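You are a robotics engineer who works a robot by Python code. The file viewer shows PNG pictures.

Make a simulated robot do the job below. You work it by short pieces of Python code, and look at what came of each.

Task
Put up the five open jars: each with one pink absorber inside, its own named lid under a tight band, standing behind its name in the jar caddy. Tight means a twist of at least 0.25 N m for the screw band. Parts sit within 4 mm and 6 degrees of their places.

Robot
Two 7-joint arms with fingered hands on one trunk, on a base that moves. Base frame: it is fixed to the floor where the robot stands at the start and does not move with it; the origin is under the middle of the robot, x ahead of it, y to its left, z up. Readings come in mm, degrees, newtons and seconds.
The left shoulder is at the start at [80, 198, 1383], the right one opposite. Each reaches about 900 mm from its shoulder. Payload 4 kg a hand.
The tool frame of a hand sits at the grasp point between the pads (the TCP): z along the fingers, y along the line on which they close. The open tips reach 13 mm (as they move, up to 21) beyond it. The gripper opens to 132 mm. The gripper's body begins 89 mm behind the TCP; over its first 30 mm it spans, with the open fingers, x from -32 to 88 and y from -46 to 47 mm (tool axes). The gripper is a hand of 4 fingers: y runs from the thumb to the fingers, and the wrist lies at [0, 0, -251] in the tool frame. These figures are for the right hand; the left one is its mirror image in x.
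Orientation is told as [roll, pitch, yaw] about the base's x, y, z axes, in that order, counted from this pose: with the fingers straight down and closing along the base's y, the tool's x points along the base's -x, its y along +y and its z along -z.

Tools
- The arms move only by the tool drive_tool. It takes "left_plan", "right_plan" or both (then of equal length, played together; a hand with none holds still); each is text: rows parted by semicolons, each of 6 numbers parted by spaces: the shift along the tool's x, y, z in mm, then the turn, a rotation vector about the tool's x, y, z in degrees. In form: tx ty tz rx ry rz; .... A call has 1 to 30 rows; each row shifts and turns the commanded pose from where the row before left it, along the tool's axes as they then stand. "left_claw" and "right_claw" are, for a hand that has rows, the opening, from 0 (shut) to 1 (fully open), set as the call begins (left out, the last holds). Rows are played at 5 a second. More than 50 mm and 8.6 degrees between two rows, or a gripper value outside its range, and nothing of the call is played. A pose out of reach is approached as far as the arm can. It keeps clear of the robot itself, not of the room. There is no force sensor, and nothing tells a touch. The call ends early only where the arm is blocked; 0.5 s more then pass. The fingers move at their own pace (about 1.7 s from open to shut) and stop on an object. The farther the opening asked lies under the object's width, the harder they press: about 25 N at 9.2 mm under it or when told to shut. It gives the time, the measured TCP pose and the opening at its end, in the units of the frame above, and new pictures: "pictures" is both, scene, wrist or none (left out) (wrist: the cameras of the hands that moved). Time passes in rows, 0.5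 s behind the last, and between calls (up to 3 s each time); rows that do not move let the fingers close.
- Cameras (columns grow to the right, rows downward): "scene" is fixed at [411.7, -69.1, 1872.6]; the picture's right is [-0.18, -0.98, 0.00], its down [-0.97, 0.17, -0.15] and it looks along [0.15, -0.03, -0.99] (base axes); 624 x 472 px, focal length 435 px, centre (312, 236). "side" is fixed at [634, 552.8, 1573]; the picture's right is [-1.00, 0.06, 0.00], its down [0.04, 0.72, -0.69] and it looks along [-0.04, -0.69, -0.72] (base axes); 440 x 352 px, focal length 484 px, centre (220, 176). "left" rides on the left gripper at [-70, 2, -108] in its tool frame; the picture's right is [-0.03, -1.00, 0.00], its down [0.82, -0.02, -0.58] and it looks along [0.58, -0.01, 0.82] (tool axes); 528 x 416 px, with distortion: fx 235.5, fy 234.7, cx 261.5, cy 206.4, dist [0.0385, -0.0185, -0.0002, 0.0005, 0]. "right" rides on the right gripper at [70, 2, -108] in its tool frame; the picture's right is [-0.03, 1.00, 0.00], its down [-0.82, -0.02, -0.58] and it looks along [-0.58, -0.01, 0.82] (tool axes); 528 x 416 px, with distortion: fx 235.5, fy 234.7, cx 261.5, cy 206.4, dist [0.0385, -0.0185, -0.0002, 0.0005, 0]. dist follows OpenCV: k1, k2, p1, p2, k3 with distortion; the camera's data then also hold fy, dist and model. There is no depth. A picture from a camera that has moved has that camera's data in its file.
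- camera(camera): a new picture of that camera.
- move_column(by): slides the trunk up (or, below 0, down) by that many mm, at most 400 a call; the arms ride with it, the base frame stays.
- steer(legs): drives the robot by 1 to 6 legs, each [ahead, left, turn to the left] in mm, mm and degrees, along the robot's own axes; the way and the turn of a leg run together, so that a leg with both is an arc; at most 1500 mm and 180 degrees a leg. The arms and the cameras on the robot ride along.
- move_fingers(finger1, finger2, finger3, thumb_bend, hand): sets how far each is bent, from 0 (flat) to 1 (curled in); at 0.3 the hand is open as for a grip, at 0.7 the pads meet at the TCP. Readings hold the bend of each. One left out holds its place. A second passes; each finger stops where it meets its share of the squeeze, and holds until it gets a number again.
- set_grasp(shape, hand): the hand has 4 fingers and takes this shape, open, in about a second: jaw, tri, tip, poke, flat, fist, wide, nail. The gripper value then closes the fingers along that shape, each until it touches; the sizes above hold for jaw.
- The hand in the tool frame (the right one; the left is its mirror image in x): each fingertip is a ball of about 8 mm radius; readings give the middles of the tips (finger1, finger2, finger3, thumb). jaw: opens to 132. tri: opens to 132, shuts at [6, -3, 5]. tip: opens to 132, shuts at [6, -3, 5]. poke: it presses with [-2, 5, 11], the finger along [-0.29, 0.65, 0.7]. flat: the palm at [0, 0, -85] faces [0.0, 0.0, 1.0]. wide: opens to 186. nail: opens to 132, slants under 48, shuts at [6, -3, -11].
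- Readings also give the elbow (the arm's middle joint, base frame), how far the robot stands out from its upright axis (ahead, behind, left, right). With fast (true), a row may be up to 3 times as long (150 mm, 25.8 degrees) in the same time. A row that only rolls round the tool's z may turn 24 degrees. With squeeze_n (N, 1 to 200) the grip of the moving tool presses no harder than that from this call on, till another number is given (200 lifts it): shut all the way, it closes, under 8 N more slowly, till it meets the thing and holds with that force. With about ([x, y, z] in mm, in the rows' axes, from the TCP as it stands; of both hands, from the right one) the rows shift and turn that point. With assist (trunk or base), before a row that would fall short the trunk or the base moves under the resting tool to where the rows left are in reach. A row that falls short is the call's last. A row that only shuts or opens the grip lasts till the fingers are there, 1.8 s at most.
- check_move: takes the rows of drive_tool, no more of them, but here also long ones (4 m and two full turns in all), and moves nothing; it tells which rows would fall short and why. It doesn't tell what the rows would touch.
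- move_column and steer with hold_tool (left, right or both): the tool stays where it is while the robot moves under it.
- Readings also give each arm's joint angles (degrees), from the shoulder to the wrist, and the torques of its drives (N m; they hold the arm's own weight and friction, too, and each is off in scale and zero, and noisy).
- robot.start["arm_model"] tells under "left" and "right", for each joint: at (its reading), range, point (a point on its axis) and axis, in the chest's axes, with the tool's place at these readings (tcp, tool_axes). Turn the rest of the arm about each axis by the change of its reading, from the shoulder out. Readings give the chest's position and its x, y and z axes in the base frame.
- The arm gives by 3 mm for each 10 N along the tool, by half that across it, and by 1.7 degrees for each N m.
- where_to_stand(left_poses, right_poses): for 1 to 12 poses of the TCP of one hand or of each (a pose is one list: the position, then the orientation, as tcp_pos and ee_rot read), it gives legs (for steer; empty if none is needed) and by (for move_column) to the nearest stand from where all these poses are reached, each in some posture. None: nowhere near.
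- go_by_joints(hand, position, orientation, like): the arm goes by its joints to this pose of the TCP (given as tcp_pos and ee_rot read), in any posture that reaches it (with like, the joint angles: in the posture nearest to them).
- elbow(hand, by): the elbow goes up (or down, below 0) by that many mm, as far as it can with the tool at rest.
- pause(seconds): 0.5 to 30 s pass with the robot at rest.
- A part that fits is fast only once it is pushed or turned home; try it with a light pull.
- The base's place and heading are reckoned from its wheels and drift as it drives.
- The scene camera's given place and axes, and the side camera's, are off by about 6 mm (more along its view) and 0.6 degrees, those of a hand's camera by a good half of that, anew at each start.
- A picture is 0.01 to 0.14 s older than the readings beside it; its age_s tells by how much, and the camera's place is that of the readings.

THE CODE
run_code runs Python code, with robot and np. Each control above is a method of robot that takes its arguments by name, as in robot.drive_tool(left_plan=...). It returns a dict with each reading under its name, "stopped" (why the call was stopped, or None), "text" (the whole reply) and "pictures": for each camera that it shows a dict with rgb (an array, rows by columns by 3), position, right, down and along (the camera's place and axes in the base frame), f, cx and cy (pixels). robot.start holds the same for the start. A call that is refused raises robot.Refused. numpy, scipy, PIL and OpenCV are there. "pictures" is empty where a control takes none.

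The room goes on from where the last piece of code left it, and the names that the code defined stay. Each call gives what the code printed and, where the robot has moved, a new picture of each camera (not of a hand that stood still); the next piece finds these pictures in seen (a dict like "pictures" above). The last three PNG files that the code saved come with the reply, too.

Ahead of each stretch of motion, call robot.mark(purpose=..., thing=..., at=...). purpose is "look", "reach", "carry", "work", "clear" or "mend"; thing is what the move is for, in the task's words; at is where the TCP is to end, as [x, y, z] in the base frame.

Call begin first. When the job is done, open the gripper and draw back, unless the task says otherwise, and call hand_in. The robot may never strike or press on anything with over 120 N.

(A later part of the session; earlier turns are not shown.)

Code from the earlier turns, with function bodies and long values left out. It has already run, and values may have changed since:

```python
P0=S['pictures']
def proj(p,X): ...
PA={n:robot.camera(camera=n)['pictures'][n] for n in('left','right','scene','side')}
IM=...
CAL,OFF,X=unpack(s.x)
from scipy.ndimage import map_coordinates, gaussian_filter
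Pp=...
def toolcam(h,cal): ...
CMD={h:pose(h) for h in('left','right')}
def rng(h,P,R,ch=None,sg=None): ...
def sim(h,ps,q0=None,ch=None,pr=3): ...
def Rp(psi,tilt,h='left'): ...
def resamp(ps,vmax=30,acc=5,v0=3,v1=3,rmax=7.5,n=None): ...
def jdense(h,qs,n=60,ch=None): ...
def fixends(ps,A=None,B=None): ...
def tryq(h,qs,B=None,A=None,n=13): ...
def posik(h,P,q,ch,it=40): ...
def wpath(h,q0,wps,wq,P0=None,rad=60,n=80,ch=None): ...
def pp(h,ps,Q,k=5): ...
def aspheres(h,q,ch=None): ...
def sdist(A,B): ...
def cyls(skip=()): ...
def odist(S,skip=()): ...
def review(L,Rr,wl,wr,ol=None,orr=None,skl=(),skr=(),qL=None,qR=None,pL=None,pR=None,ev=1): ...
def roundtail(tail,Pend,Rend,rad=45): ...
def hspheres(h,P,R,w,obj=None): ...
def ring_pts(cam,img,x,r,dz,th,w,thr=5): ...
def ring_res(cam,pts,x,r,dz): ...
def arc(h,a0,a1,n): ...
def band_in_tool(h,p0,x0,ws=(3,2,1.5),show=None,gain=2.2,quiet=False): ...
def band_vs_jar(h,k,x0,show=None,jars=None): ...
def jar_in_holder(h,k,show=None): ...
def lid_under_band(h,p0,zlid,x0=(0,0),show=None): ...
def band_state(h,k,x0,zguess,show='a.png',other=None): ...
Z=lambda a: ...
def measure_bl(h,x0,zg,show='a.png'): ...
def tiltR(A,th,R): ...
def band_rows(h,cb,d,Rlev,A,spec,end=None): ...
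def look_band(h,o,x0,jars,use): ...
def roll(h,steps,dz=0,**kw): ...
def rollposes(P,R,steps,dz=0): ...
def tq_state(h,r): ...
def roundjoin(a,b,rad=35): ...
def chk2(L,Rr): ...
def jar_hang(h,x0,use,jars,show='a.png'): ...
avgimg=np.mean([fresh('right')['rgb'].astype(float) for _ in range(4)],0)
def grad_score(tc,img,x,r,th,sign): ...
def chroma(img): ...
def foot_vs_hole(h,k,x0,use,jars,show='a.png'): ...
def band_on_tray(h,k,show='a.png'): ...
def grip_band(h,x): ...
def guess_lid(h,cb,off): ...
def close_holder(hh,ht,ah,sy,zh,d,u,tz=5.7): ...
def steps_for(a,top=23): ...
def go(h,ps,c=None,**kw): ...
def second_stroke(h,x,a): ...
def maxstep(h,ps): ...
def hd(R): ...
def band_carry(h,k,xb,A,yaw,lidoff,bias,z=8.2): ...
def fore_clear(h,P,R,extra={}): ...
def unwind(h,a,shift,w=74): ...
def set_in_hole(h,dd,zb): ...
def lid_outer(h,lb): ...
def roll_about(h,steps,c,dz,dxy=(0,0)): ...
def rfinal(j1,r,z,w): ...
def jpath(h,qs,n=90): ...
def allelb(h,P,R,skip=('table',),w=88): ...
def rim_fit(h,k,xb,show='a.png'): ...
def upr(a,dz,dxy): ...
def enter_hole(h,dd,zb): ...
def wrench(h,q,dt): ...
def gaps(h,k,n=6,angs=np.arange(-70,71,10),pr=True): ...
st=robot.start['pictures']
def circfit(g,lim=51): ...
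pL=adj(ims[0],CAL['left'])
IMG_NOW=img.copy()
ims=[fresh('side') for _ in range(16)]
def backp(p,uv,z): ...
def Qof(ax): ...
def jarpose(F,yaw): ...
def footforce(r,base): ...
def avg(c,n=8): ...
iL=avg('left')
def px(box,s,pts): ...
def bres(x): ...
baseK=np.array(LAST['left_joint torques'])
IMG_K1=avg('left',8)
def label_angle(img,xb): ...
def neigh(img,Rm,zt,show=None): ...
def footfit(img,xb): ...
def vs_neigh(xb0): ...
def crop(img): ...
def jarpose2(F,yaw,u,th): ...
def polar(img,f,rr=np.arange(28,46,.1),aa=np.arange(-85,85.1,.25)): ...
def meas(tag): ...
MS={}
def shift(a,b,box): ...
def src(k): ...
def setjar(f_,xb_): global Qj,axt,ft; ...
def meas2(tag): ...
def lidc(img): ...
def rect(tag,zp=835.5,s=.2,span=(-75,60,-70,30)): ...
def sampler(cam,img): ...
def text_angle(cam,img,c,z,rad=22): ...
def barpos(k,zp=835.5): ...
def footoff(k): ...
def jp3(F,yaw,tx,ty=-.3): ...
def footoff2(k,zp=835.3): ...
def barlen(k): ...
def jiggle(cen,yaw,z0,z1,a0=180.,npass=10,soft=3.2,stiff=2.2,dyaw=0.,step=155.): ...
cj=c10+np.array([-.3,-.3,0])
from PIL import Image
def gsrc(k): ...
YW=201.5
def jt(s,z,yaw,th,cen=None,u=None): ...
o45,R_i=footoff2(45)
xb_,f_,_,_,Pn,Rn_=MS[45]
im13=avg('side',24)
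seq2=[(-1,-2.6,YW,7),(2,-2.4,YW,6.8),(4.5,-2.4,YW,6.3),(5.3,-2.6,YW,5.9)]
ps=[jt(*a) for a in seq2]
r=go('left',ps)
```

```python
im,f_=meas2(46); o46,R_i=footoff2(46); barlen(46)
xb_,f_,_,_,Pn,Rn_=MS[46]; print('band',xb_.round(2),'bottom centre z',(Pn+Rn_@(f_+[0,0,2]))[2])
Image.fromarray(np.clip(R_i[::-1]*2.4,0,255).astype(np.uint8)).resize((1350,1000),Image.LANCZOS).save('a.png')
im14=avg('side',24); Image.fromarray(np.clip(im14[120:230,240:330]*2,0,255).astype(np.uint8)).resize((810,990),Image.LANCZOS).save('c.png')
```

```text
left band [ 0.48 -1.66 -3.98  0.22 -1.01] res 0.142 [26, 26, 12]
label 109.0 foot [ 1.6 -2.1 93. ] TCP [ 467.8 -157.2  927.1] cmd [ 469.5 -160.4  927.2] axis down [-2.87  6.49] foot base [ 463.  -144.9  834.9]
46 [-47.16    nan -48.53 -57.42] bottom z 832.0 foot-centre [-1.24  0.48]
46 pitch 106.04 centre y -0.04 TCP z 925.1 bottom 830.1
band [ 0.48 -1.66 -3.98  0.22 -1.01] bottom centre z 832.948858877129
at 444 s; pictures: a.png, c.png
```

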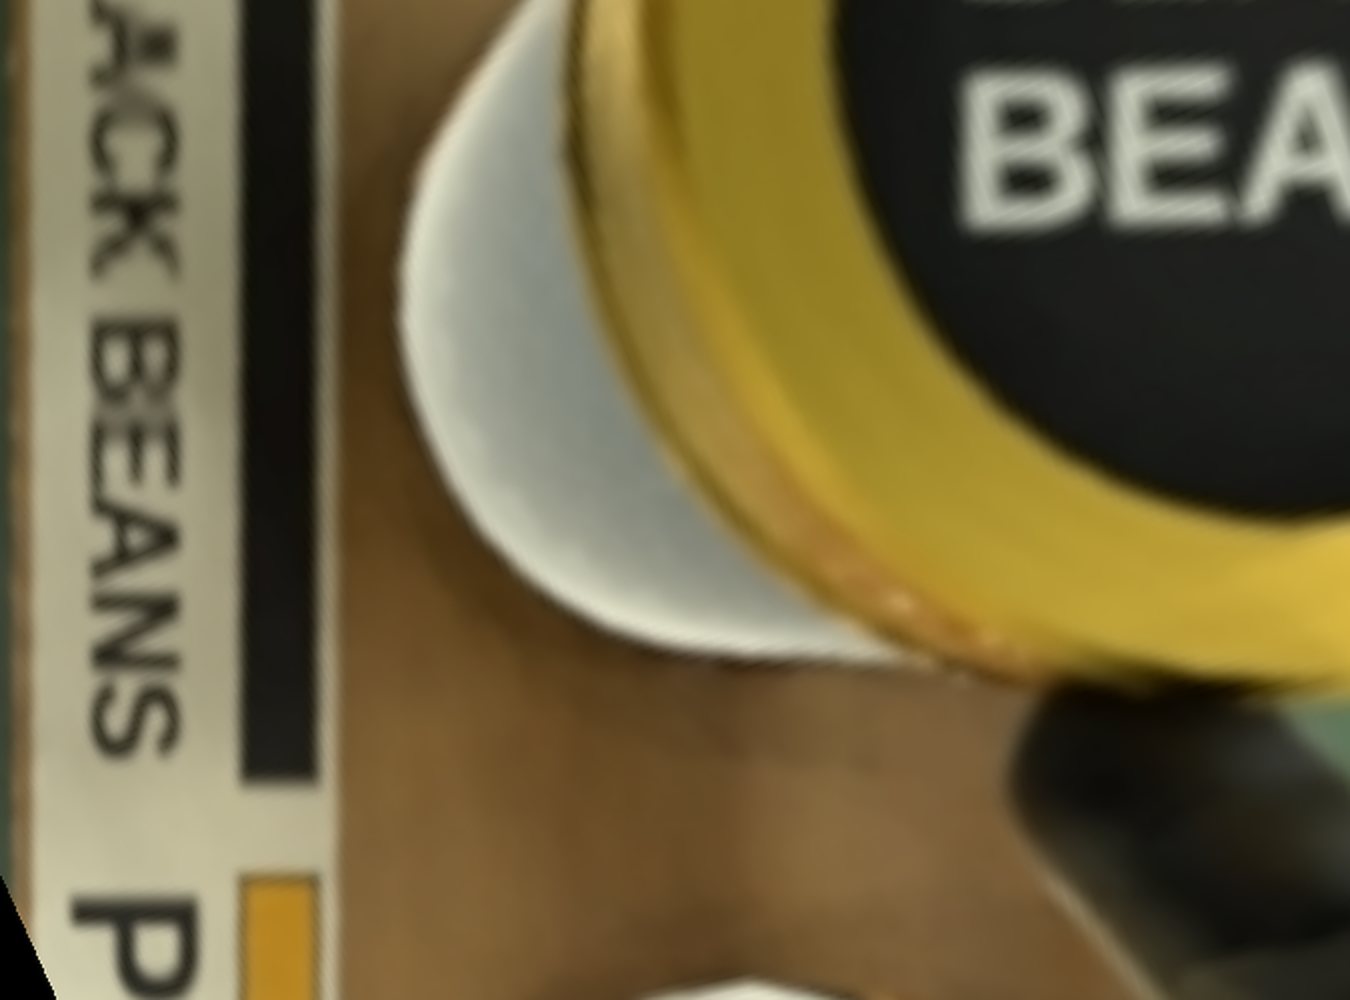

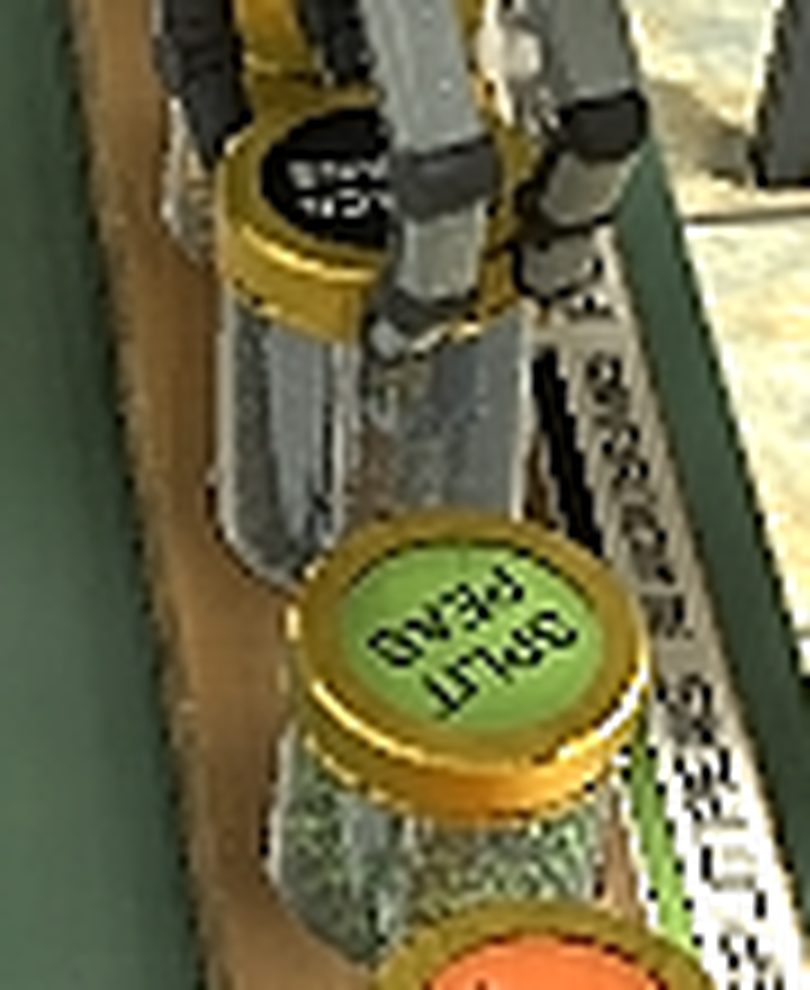

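```python
vT=np.array([np.cos(np.radians(21.5)),np.sin(np.radians(21.5)),0]); cj2=cj-1.2*vT
seq3=[(5.3,-3.3,YW,5.1),(5.3,-4.3,YW,4.0),(5.3,-5.2,YW,2.9),(5.3,-6.1,YW,1.8),(5.3,-7.1,YW,.7),(5.3,-8.2,YW,-.4),(5.1,-9.6,YW,-1.1),(4.4,-11.2,YW,-1.1),(3.2,-12.8,YW,-.8)]
ps=[jt(*a,cen=cj+(cj2-cj)*min(1,(i+1)/2)) for i,a in enumerate(seq3)]
robot.mark(purpose="work",thing="black beans jar, stood upright into its hole in the jar caddy",at=ps[-1][0].round().tolist())
r=go('left',ps); F=footforce(r,baseK); tq_state('left',r)
print('z error',r['left_tcp_pos'][2]-CMD['left'][0][2], np.array(r['left_tcp_pos'])-CMD['left'][0])
```

```text
t 446.4 stopped None chest [194.1, -159.6, 1319.3]
  left [467.0, -149.8, 927.0] [0.3, -0.4, -158.4] err [3.4, -1.2, 9.5] [0.52, -0.13, 0.11] w 57.5 
    q [-43.8, -51.9, 79.0, 88.0, 65.5, -153.7, 40.8] tq [-0.33, -2.52, 0.26, 0.78, 0.96, 0.62, -0.35] 
    tips [[-17.8, 37.0, 5.1], [17.5, 36.9, 5.5], [18.4, -36.9, 4.8], [-20.1, -35.8, 4.2]]
force on foot [ 1.7  2.  24.8] res [ 0.5 -0.3  0.8 -0.7  0.1 -0.1 -2.4]
  j7 40.8 tq7 -0.35 lag 0.11 z 927.0 w 57.5 tips x [-17.8, 17.5, 18.4, -20.1] | holder [0.0, 6.89, 11.22, 8.62, 0.73, 0.22, 0.05] (38, 8)
z error 9.459035598340733 [ 3.42491164 -1.23733932  9.4590356 ]
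at 446 s; pictures: scene, left, side
```

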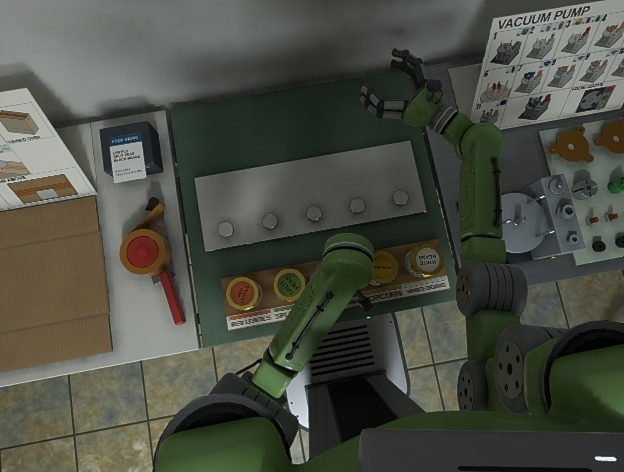

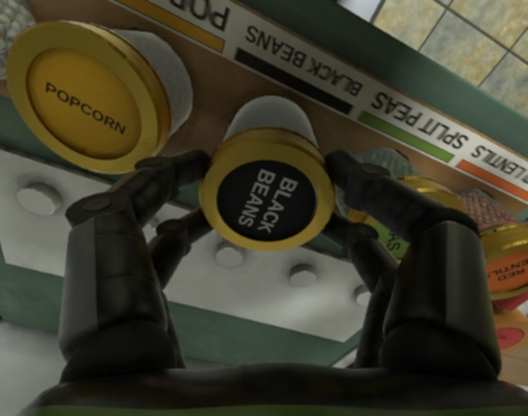

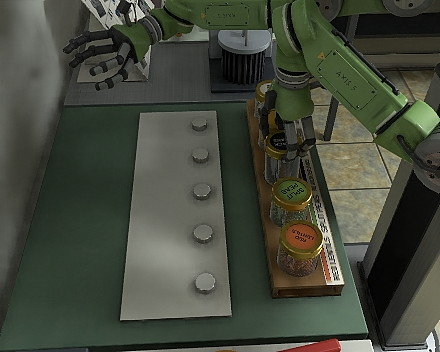

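```python
im,f_=meas2(47); o47,R_i=footoff2(47); barlen(47)
xb_,f_,_,_,Pn,Rn_=MS[47]; print('band',xb_.round(2),'bottom centre z',(Pn+Rn_@(f_+[0,0,2]))[2])
Image.fromarray(np.clip(R_i[::-1]*2.4,0,255).astype(np.uint8)).resize((1350,1000),Image.LANCZOS).save('a.png')
im15=avg('side',24); Image.fromarray(np.clip(im15[120:230,240:330]*2,0,255).astype(np.uint8)).resize((810,990),Image.LANCZOS).save('c.png')
Image.fromarray(np.clip(im*1.9,0,255).astype(np.uint8)).resize((1320,1040),Image.LANCZOS).save('b.png')
```

```text
left band [ 0.9   0.16 -5.33  2.88 -2.61] res 0.129 [26, 26, 11]
label 109.0 foot [-0.6 -4.7 91.7] TCP [ 464.5 -148.9  925.4] cmd [ 463.6 -148.6  917.5] axis down [-2.24  1.95] foot base [ 461.6 -145.4  833.7]
47 [-46.95    nan -47.78 -56.56] bottom z 831.7 foot-centre [-1.45 -0.33]
47 pitch 104.75 centre y -0.2 TCP z 925.9 bottom 832.2
band [ 0.9   0.16 -5.33  2.88 -2.61] bottom centre z 831.732134073392
at 446 s; pictures: a.png, c.png, b.png
```

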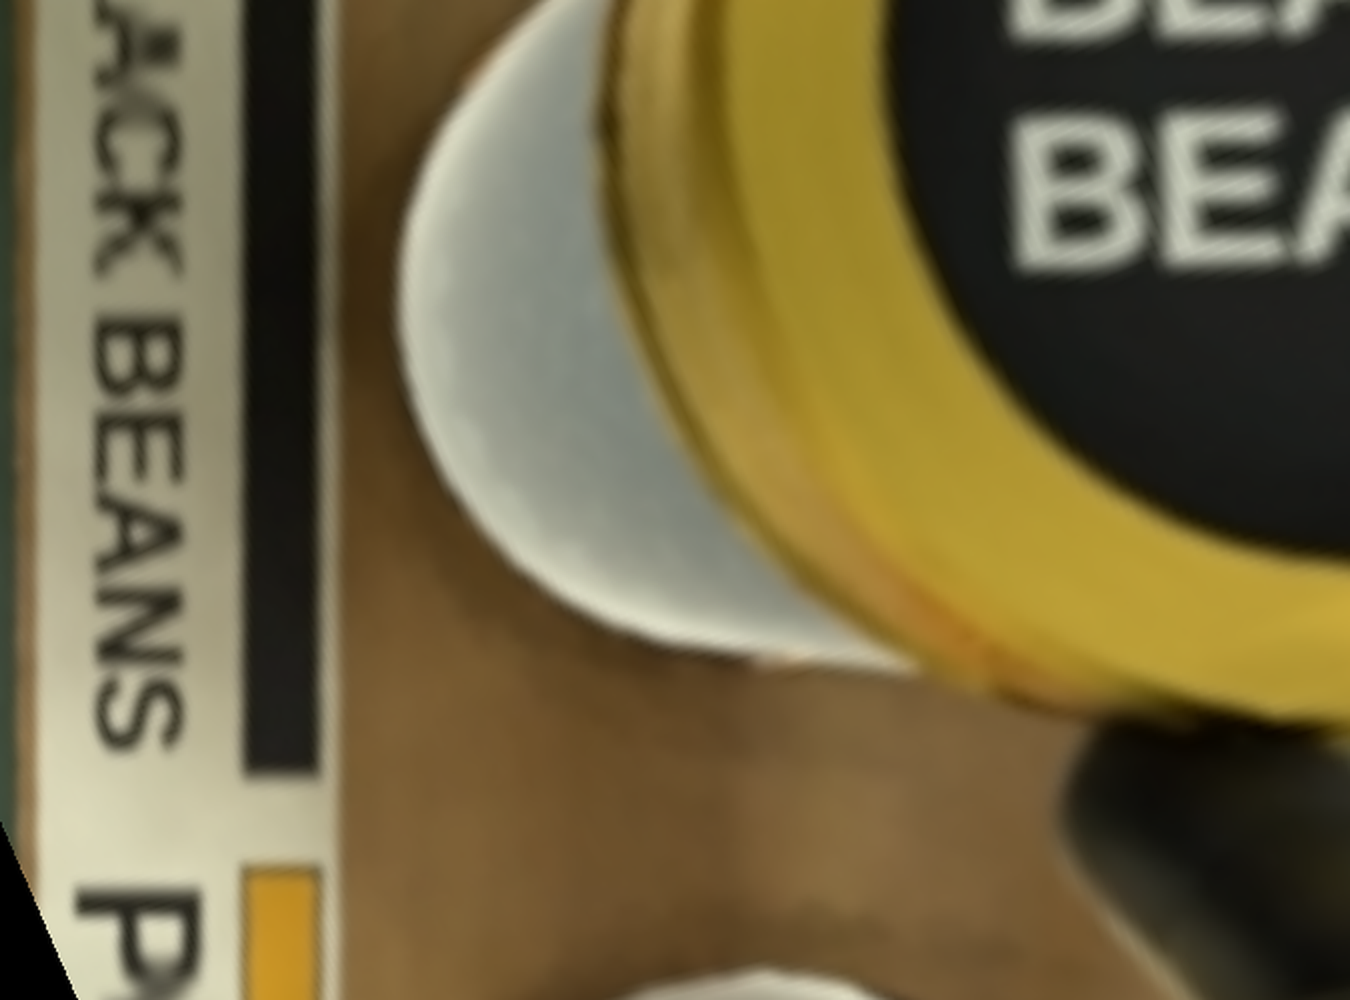

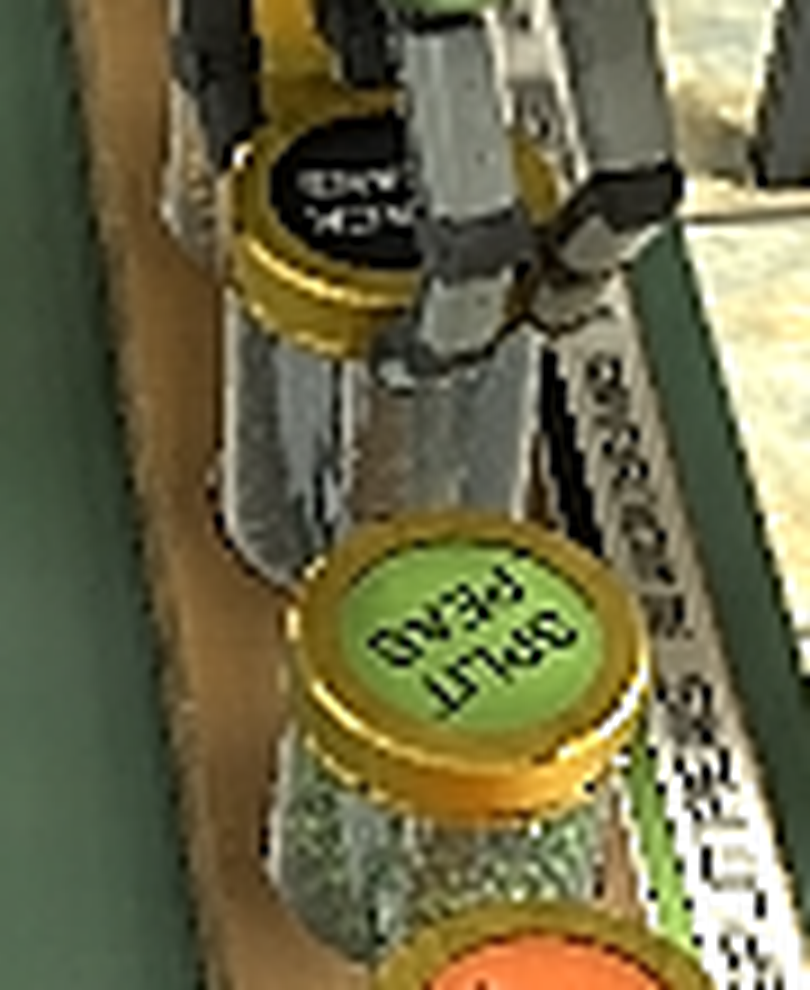

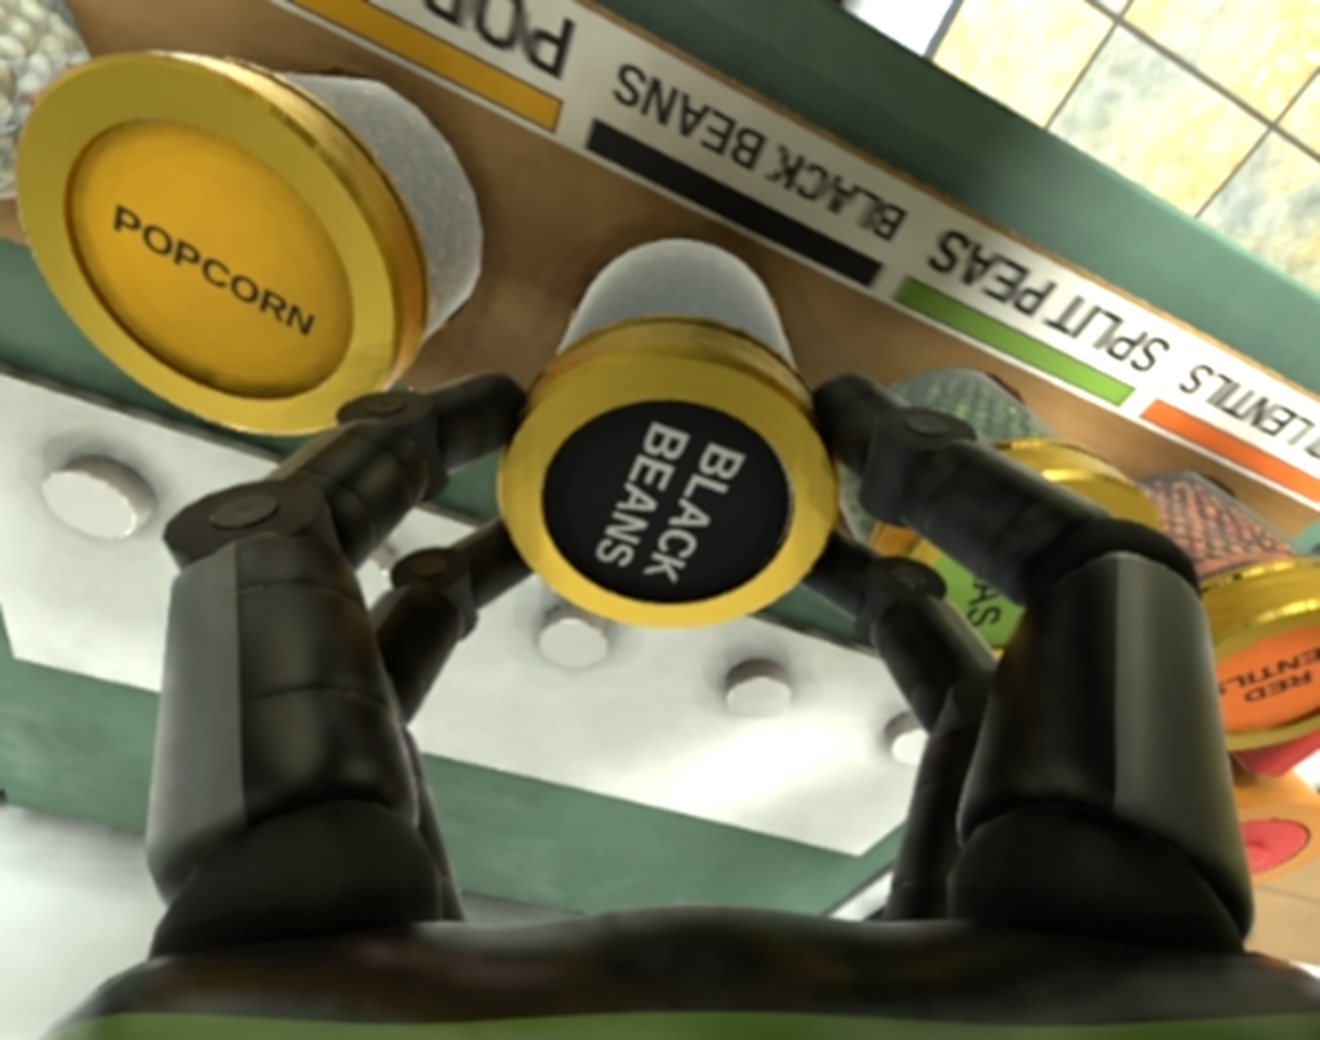

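```python
imH=avg('left',60)
Image.fromarray(np.clip(imH[15:150,100:340]*2.0,0,255).astype(np.uint8)).resize((240*6,135*6),Image.BICUBIC).save('a.png')
def haspic(v,d=0):
    if isinstance(v,dict):
        if 'rgb' in v: return True
        return d<2 and any(haspic(x,d+1) for x in list(v.values())[:5])
    if isinstance(v,(list,tuple)): return d<2 and any(haspic(x,d+1) for x in v[:3])
    return False
for k,v in list(globals().items()):
    if not k.startswith('_') and haspic(v):
        if isinstance(v,dict) and 'rgb' in v: print(k,'pic',np.shape(v['rgb']),np.round(v.get('position',0)))
        else: print(k,type(v).__name__,list(v.keys())[:40] if isinstance(v,dict) else len(v))
import os,glob; print(sorted(glob.glob('*'))[:200])
```

```text
seen dict ['scene', 'right', 'left', 'side']
v dict ['stopped', 'text', 'taken', 'pictures']
P0 dict ['scene', 'right', 'left', 'side']
a dict ['stopped', 'text', 'taken', 'pictures']
b dict ['stopped', 'text', 'taken', 'pictures']
PA dict ['left', 'right', 'scene', 'side']
IM dict ['sc0', 'sd0', 'r0', 'l0', 'r1', 'l1', 'l2', 'r2', 'l3', 'r3', 'l4', 'r4', 'l5', 'r5', 'l6', 'r6']
sd_ pic (352, 440, 3) [ 631.  550. 1568.]
sc_ pic (472, 624, 3) [ 412.  -72. 1871.]
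Pp dict ['scene', 'right', 'left', 'side']
pl_ pic (416, 528, 3) [ 758. -211.  934.]
pr_ pic (416, 528, 3) [ 562. -349.  935.]
p0 pic (416, 528, 3) [ 481. -210. 1039.]
tc pic (416, 528, 3) [ -70.    5. -107.]
p1 pic (416, 528, 3) [559. -18. 931.]
tcr pic (416, 528, 3) [  68.    0. -111.]
pc pic (472, 624, 3) [ 412.  -72. 1871.]
pband0 pic (416, 528, 3) [ 773. -294.  932.]
pbandcam pic (416, 528, 3) [ 772. -292.  936.]
pL_ pic (416, 528, 3) [ 653. -142.  971.]
pics dict ['p', 'a', 'pl_', 'pr_', 'p0', 'tc', 'p1', 'tcr', 'pc', 'pband0', 'pbandcam', 'pL_']
pL2 pic (416, 528, 3) [ 759. -207.  934.]
pl_half pic (416, 528, 3) [ 757. -211.  936.]
pl_1 pic (416, 528, 3) [ 757. -211.  936.]
pl_2 pic (416, 528, 3) [ 756. -210.  936.]
pR_ pic (416, 528, 3) [ 709. -275.  963.]
ims list 16
st dict ['scene', 'right', 'left', 'side']
pL pic (416, 528, 3) [ 465. -426. 1038.]
pS pic (352, 440, 3) [ 634.  553. 1573.]
pS2 pic (352, 440, 3) [ 631.  550. 1568.]
pC pic (472, 624, 3) [ 412.  -72. 1871.]
pR0 pic (416, 528, 3) [795.  -1. 940.]
pR pic (416, 528, 3) [790.  -4. 939.]
obs list 5
cam pic (352, 440, 3) [ 631.  550. 1568.]
c_ dict ['stopped', 'text', 'taken', 'pictures']
['a.png', 'b.png', 'c.png', 'now.json', 'now_left.png', 'now_scene.png', 'now_side.png', 'pics', 'printed.txt']
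at 446 s; pictures: a.png
```

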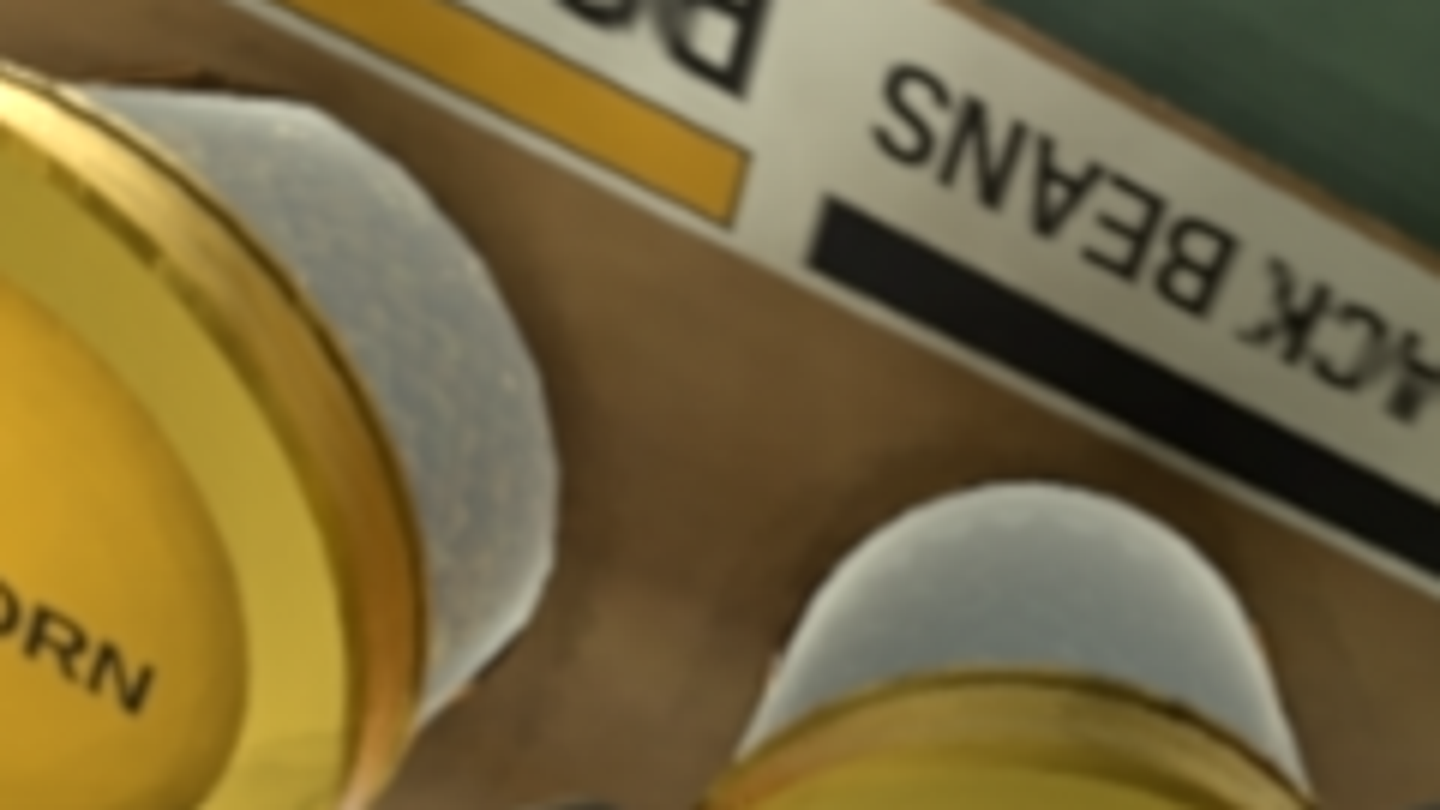

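```python
xb_,f_,_,_,Pn,Rn_=MS[47]
tcL=toolcam('left',CAL)
def rectb(img,Pn,Rn,x0,x1,y0,y1,z=835.3,s=10):
    xs=np.arange(x0,x1,1/s); ys=np.arange(y0,y1,1/s); X,Y=np.meshgrid(xs,ys)
    Pw=np.c_[X.ravel(),Y.ravel(),np.full(X.size,z)]; uv=proj(tcL,(Pw-Pn)@Rn)
    return np.stack([map_coordinates(img[...,c],uv[:,::-1].T,order=3).reshape(X.shape) for c in range(3)],-1),xs,ys
Ri,xs,ys=rectb(imH,Pn,Rn_,405,505,-300,-100,s=6)
Image.fromarray(np.clip(np.rot90(Ri[::-1],1)*2.2,0,255).astype(np.uint8)).save('a.png')
```

```text
at 446 s; pictures: a.png
```

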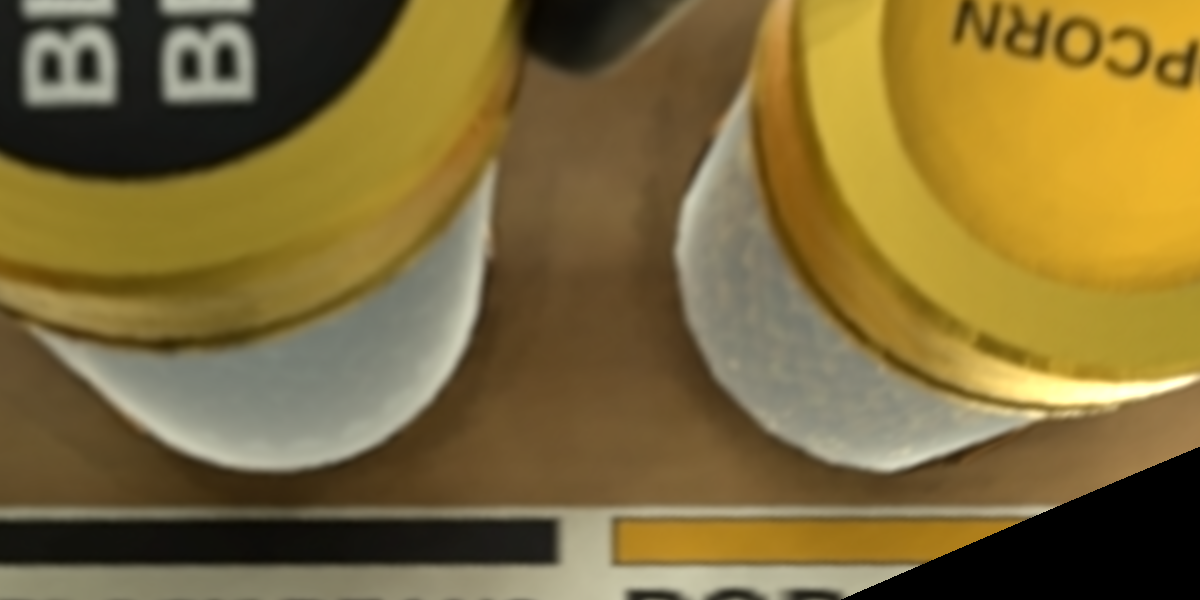

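```python
def edge_r(img,Pn,Rn,c,angs,r0=33,r1=40,z=835.3,ch=2):
    out=[]
    rr=np.arange(r0,r1,.05)
    for a in angs:
        Pw=np.c_[c[0]+rr*np.cos(np.radians(a)),c[1]+rr*np.sin(np.radians(a)),z+0*rr]; uv=proj(tcL,(Pw-Pn)@Rn)
        v=map_coordinates(img[...,ch],uv[:,::-1].T,order=3); g=-np.gradient(v); w=np.clip(g-.4*g.max(),0,None); out.append(w@rr/w.sum())
    return np.array(out)
angs=np.arange(76,184,1.)
cY=np.array([463.,-249.])
for it in range(3):
    rr_=edge_r(imH,Pn,Rn_,cY,angs,31,41)
    A_=np.c_[np.cos(np.radians(angs)),np.sin(np.radians(angs))]; d=np.linalg.lstsq(A_,rr_-36.7,rcond=None)[0]; cY=cY+d
print(cY)
rr_=edge_r(imH,Pn,Rn_,cY,angs,33,40)
import matplotlib
```

```text
[ 463.07686428 -249.60888238]
Traceback (most recent call last):
  File "code426", line 16, in <module>
    import matplotlib
ModuleNotFoundError: No module named 'matplotlib'
at 446 s; pictures: none, as the robot has not moved
```

```python
print(np.c_[angs,rr_.round(2)][::2].T.tolist()[1])
def polyfit_(angs,rr,n):
    best=None
    for ph in np.arange(0,360/n,.25):
        dlt=(angs-ph+180/n)%(360/n)-180/n   # angle from the nearest flat's normal
        sh=1/np.cos(np.radians(dlt))
        A_=np.c_[sh,np.cos(np.radians(angs)),np.sin(np.radians(angs))]
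        x,res,_,_=np.linalg.lstsq(A_,rr,rcond=None); e=np.std(A_@x-rr)
        if best is None or e<best[0]: best=(e,ph,x)
    return best
for n in (8,10,12,14,16,18,20,24,28,32,48,200): b=polyfit_(angs,rr_,n); print(n,round(b[0],3),b[1],b[2].round(2))
from PIL import ImageDraw
I=Image.new('RGB',(1200,400),'white'); dr=ImageDraw.Draw(I)
dr.line([((a-70)*10,200-(r_-36.7)*200) for a,r_ in zip(angs,rr_)],fill='black',width=2)
for a in range(75,190,15): dr.line([((a-70)*10,0),((a-70)*10,400)],fill='lightgray'); dr.text(((a-70)*10+2,2),str(a),fill='red')
I.save('a.png')
```

```text
[36.37, 36.53, 36.56, 36.59, 36.61, 36.6, 36.8, 37.04, 36.93, 36.75, 36.59, 36.64, 36.59, 36.6, 36.68, 36.79, 36.87, 36.81, 36.71, 36.62, 36.6, 36.59, 36.69, 36.74, 36.96, 36.91, 36.75, 36.65, 36.59, 36.59, 36.57, 36.54, 36.59, 36.81, 36.91, 36.8, 36.74, 36.71, 36.61, 36.52, 36.7, 36.78, 36.85, 37.0, 36.91, 36.75, 36.64, 36.66, 36.66, 36.77, 36.82, 36.78, 36.46, 36.19]
8 0.754 16.0 [32.39 -2.43  2.95]
10 0.486 35.5 [35.69 -0.4   0.26]
12 0.38 10.5 [35.25 -0.73  0.9 ]
14 0.278 1.75 [36.26 -0.09  0.13]
16 0.247 3.5 [35.98 -0.37  0.4 ]
18 0.181 17.5 [36.33 -0.15  0.17]
20 0.129 8.5 [36.21 -0.22  0.32]
24 0.168 4.0 [36.29 -0.21  0.27]
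28 0.154 1.25 [36.34 -0.21  0.25]
32 0.159 4.25 [36.28 -0.26  0.31]
48 0.152 2.75 [36.35 -0.24  0.29]
200 0.153 0.75 [36.37 -0.24  0.29]
at 446 s; pictures: a.png
```

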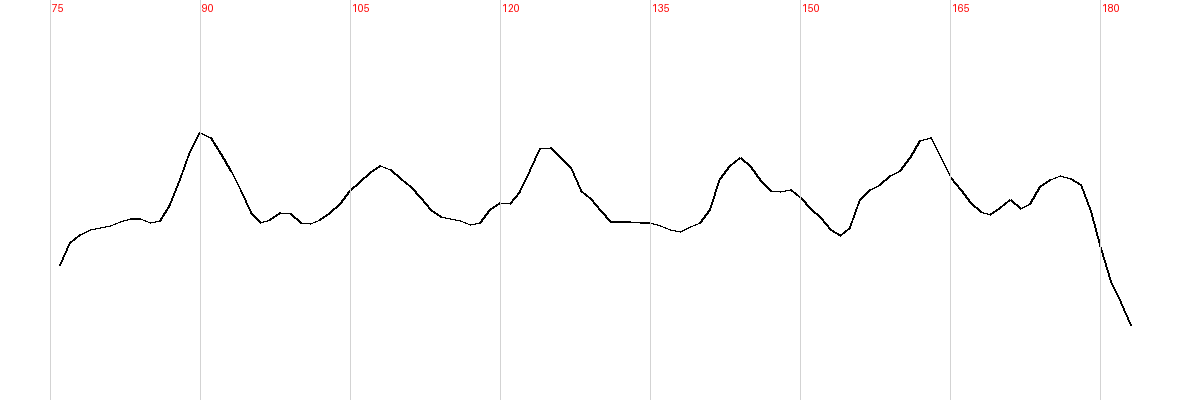

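```python
def hole_view(p,c,z=835.3,half=(60,170),s=3.0):
    xs=np.arange(c[0]-half[0],c[0]+half[0],1/s); ys=np.arange(c[1]-half[1],c[1]+half[1],1/s); Y,X=np.meshgrid(ys[::-1],xs[::-1])
    Pw=np.c_[X.ravel(),Y.ravel(),np.full(X.size,z)]; uv=proj(p,Pw); img=np.asarray(p['rgb'],float)
    return np.stack([map_coordinates(img[...,k],uv[:,::-1].T,order=3).reshape(X.shape) for k in range(3)],-1)
cands={}
for k,v in IM.items(): cands['IM_'+k]=v
for nm,dd_ in (('P0',P0),('PA',PA),('Pp',Pp),('st',st)):
    for k,v in dd_.items(): cands[nm+'_'+k]=v
for nm in ('pl_','pr_','p1','pband0','pL_','pL2','pR_','pL','pS','pC','pR0','pR'): cands[nm]=globals()[nm]
for k,p in cands.items():
    try:
        X=np.array([[463.1,-147,835.3]]); uv=proj(p,X)[0]; d=X[0]-np.array(p['position']); h,w=np.shape(p['rgb'])[:2]
        if d@np.array(p['along'])>0 and 0<uv[0]<w and 0<uv[1]<h: print(k,np.round(p['position']),uv.round(),round(np.linalg.norm(d)))
    except Exception as e: print(k,'err',e)
```

```text
IM_sc0 err tuple indices must be integers or slices, not str
IM_sd0 err tuple indices must be integers or slices, not str
IM_r0 err tuple indices must be integers or slices, not str
IM_l0 err tuple indices must be integers or slices, not str
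IM_r1 err tuple indices must be integers or slices, not str
IM_l1 err tuple indices must be integers or slices, not str
IM_l2 err tuple indices must be integers or slices, not str
IM_r2 err tuple indices must be integers or slices, not str
IM_l3 err tuple indices must be integers or slices, not str
IM_r3 err tuple indices must be integers or slices, not str
IM_l4 err tuple indices must be integers or slices, not str
IM_r4 err tuple indices must be integers or slices, not str
IM_l5 err tuple indices must be integers or slices, not str
IM_r5 err tuple indices must be integers or slices, not str
IM_l6 err tuple indices must be integers or slices, not str
IM_r6 err tuple indices must be integers or slices, not str
P0_scene [ 412.  -69. 1873.] [340. 275.] 1041
P0_right [ 264. -198. 1146.] [298. 195.] 372
P0_side [ 634.  553. 1573.] [282. 176.] 1031
PA_left [ 630.   16. 1120.] [376. 188.] 368
PA_right [ 457. -315. 1146.] [419.  40.] 353
PA_scene [ 412.  -69. 1873.] [340. 275.] 1041
PA_side [ 634.  553. 1573.] [282. 176.] 1031
Pp_scene [ 412.  -69. 1873.] [340. 275.] 1041
Pp_right [ 455. -315. 1110.] [441.  41.] 322
Pp_left [ 628.   18. 1085.] [389. 201.] 341
Pp_side [ 634.  553. 1573.] [282. 176.] 1031
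st_scene [ 412.  -69. 1873.] [340. 275.] 1041
st_right [ 264. -198. 1146.] [298. 195.] 372
st_side [ 634.  553. 1573.] [282. 176.] 1031
pband0 [ 773. -294.  932.] [404. 389.] 357
pL [ 465. -426. 1038.] [263. 295.] 345
pS [ 634.  553. 1573.] [282. 176.] 1031
pC [ 412.  -72. 1871.] [334. 278.] 1040
at 446 s; pictures: none, as the robot has not moved
```

```python
tiles=[]
for k in ('P0_right','PA_left','Pp_right','P0_scene'):
    v=hole_view(cands[k],(463.1,-147),half=(55,160),s=3.6); tiles.append(np.clip(v*(1.9 if 'scene' not in k else 1.8),0,255).astype(np.uint8))
Image.fromarray(np.vstack(tiles[:2])).save('a.png'); Image.fromarray(np.vstack(tiles[2:])).save('b.png')
Image.fromarray(np.clip(np.asarray(P0['right']['rgb'],float)*1.6,0,255).astype(np.uint8)).crop((40,110,528,330)).resize((488*3,220*3),Image.LANCZOS).save('c.png')
```

```text
at 446 s; pictures: a.png, b.png, c.png
```

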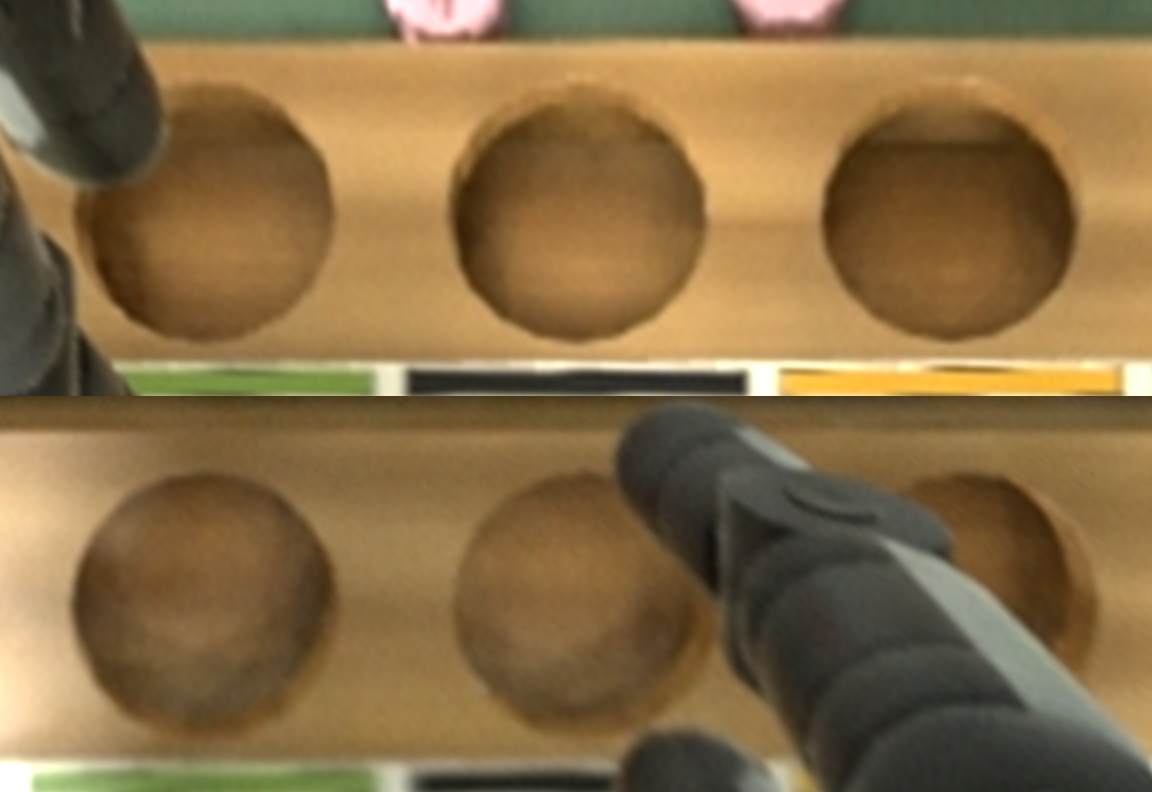

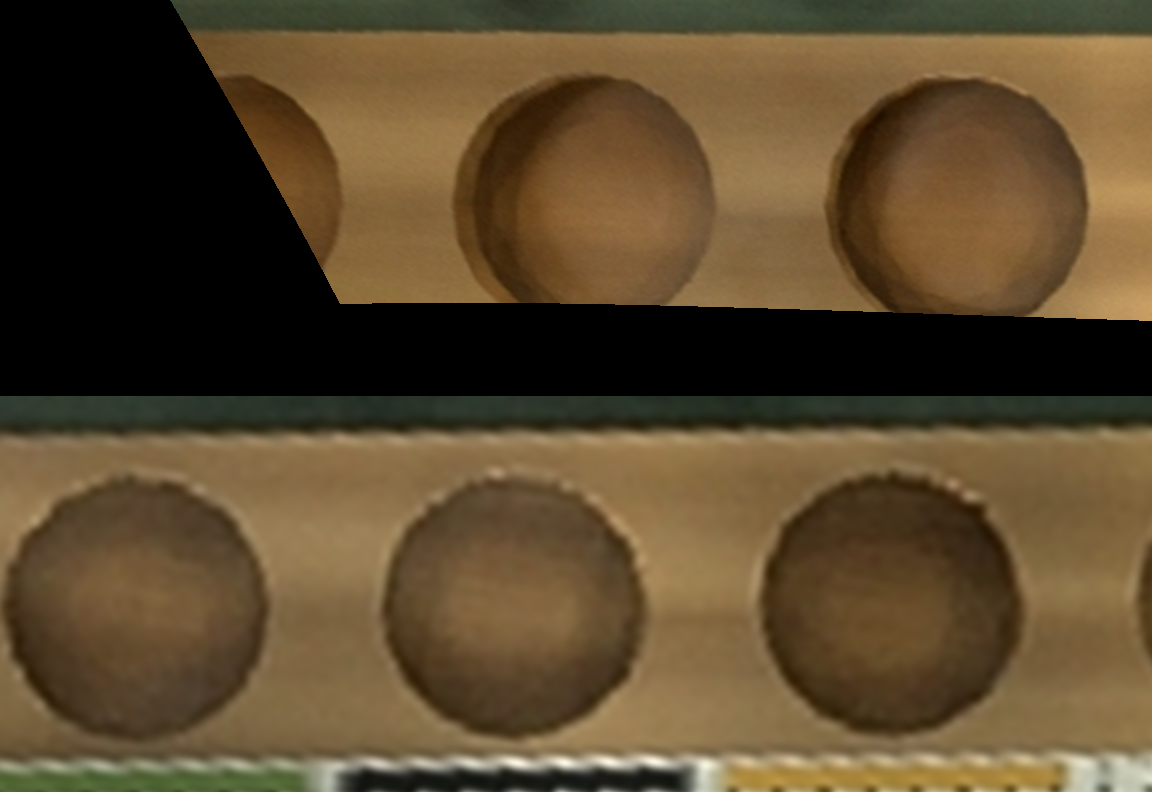

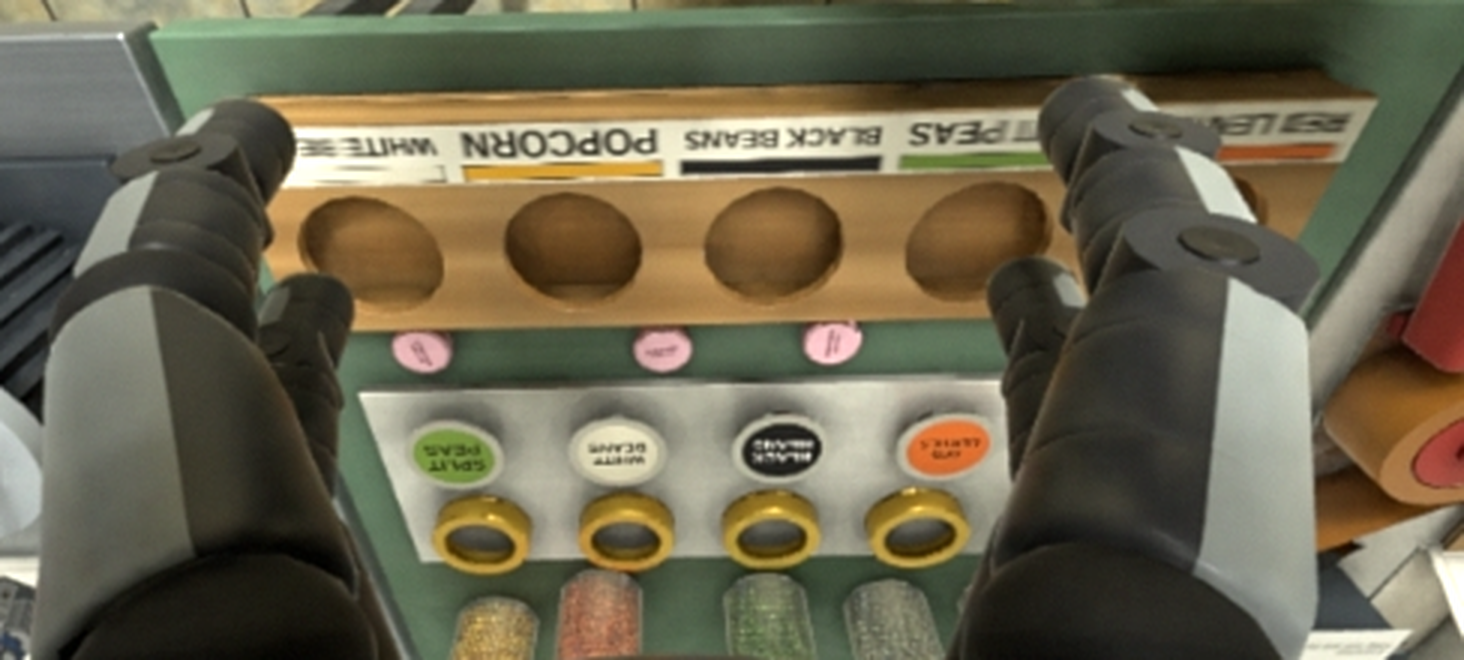

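```python
tiles=[]
for k in ('pC','pL','pS'):
    v=hole_view(cands[k],(463.1,-147),half=(55,160),s=3.6); tiles.append(np.clip(v*1.8,0,255).astype(np.uint8))
Image.fromarray(np.vstack(tiles)).save('a.png')
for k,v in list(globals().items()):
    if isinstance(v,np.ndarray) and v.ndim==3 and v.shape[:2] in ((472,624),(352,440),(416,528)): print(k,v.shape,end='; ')
```

```text
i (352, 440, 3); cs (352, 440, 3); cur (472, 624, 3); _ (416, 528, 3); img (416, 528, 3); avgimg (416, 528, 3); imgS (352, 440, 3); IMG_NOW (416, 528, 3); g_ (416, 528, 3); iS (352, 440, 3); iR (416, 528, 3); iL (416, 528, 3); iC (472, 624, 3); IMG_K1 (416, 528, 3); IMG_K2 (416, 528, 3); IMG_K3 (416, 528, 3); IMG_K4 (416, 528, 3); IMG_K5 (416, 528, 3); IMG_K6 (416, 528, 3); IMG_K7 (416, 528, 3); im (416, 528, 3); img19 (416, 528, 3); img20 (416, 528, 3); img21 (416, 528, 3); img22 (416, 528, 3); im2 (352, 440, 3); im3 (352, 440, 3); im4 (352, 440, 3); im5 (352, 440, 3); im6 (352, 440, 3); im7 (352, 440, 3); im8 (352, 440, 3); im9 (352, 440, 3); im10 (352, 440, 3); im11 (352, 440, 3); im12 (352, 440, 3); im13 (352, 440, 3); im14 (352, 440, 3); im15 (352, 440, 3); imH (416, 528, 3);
at 446 s; pictures: a.png
```

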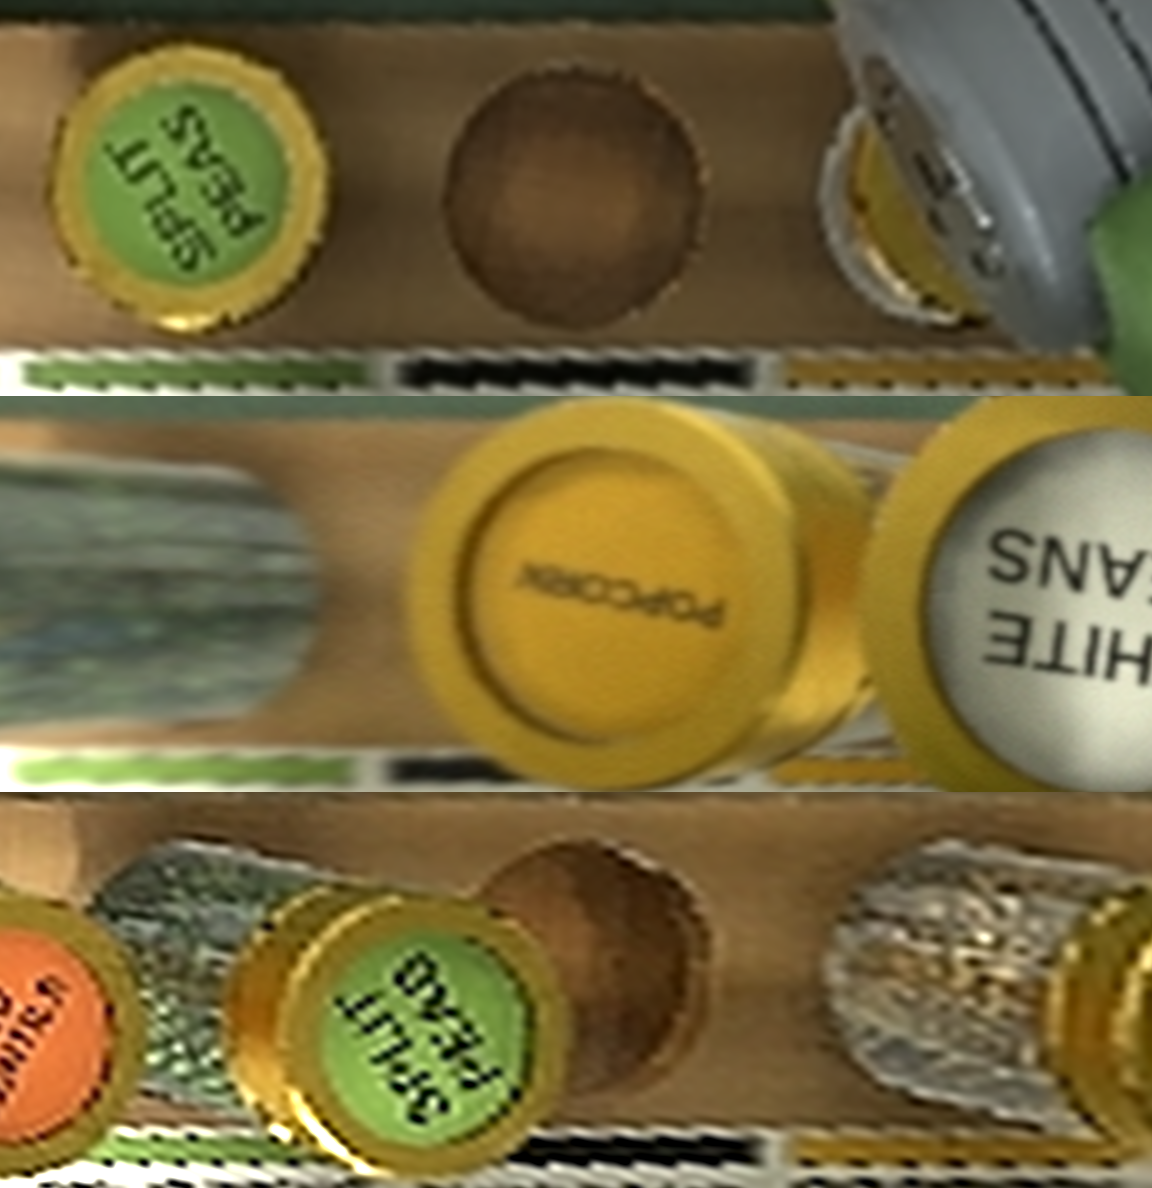

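```python
lst=[('K41',MS[41][3]),('K35',MS[35][3]),('K30',MS[30][3]),('pL',np.asarray(pL['rgb'],float)),('ims',np.mean([np.asarray(q['rgb'],float) for q in ims],0)),('IMG_NOW',IMG_NOW),('iL',iL),('avgimg',avgimg),('IMG_K1',IMG_K1)]
tiles=[np.array(Image.fromarray(np.clip(np.asarray(v,float)[70:270,170:360]*1.8,0,255).astype(np.uint8)).resize((380,400),Image.BICUBIC)) for k,v in lst]
Image.fromarray(np.vstack([np.hstack(tiles[i:i+3]) for i in (0,3,6)])).save('a.png')
```

```text
at 446 s; pictures: a.png
```

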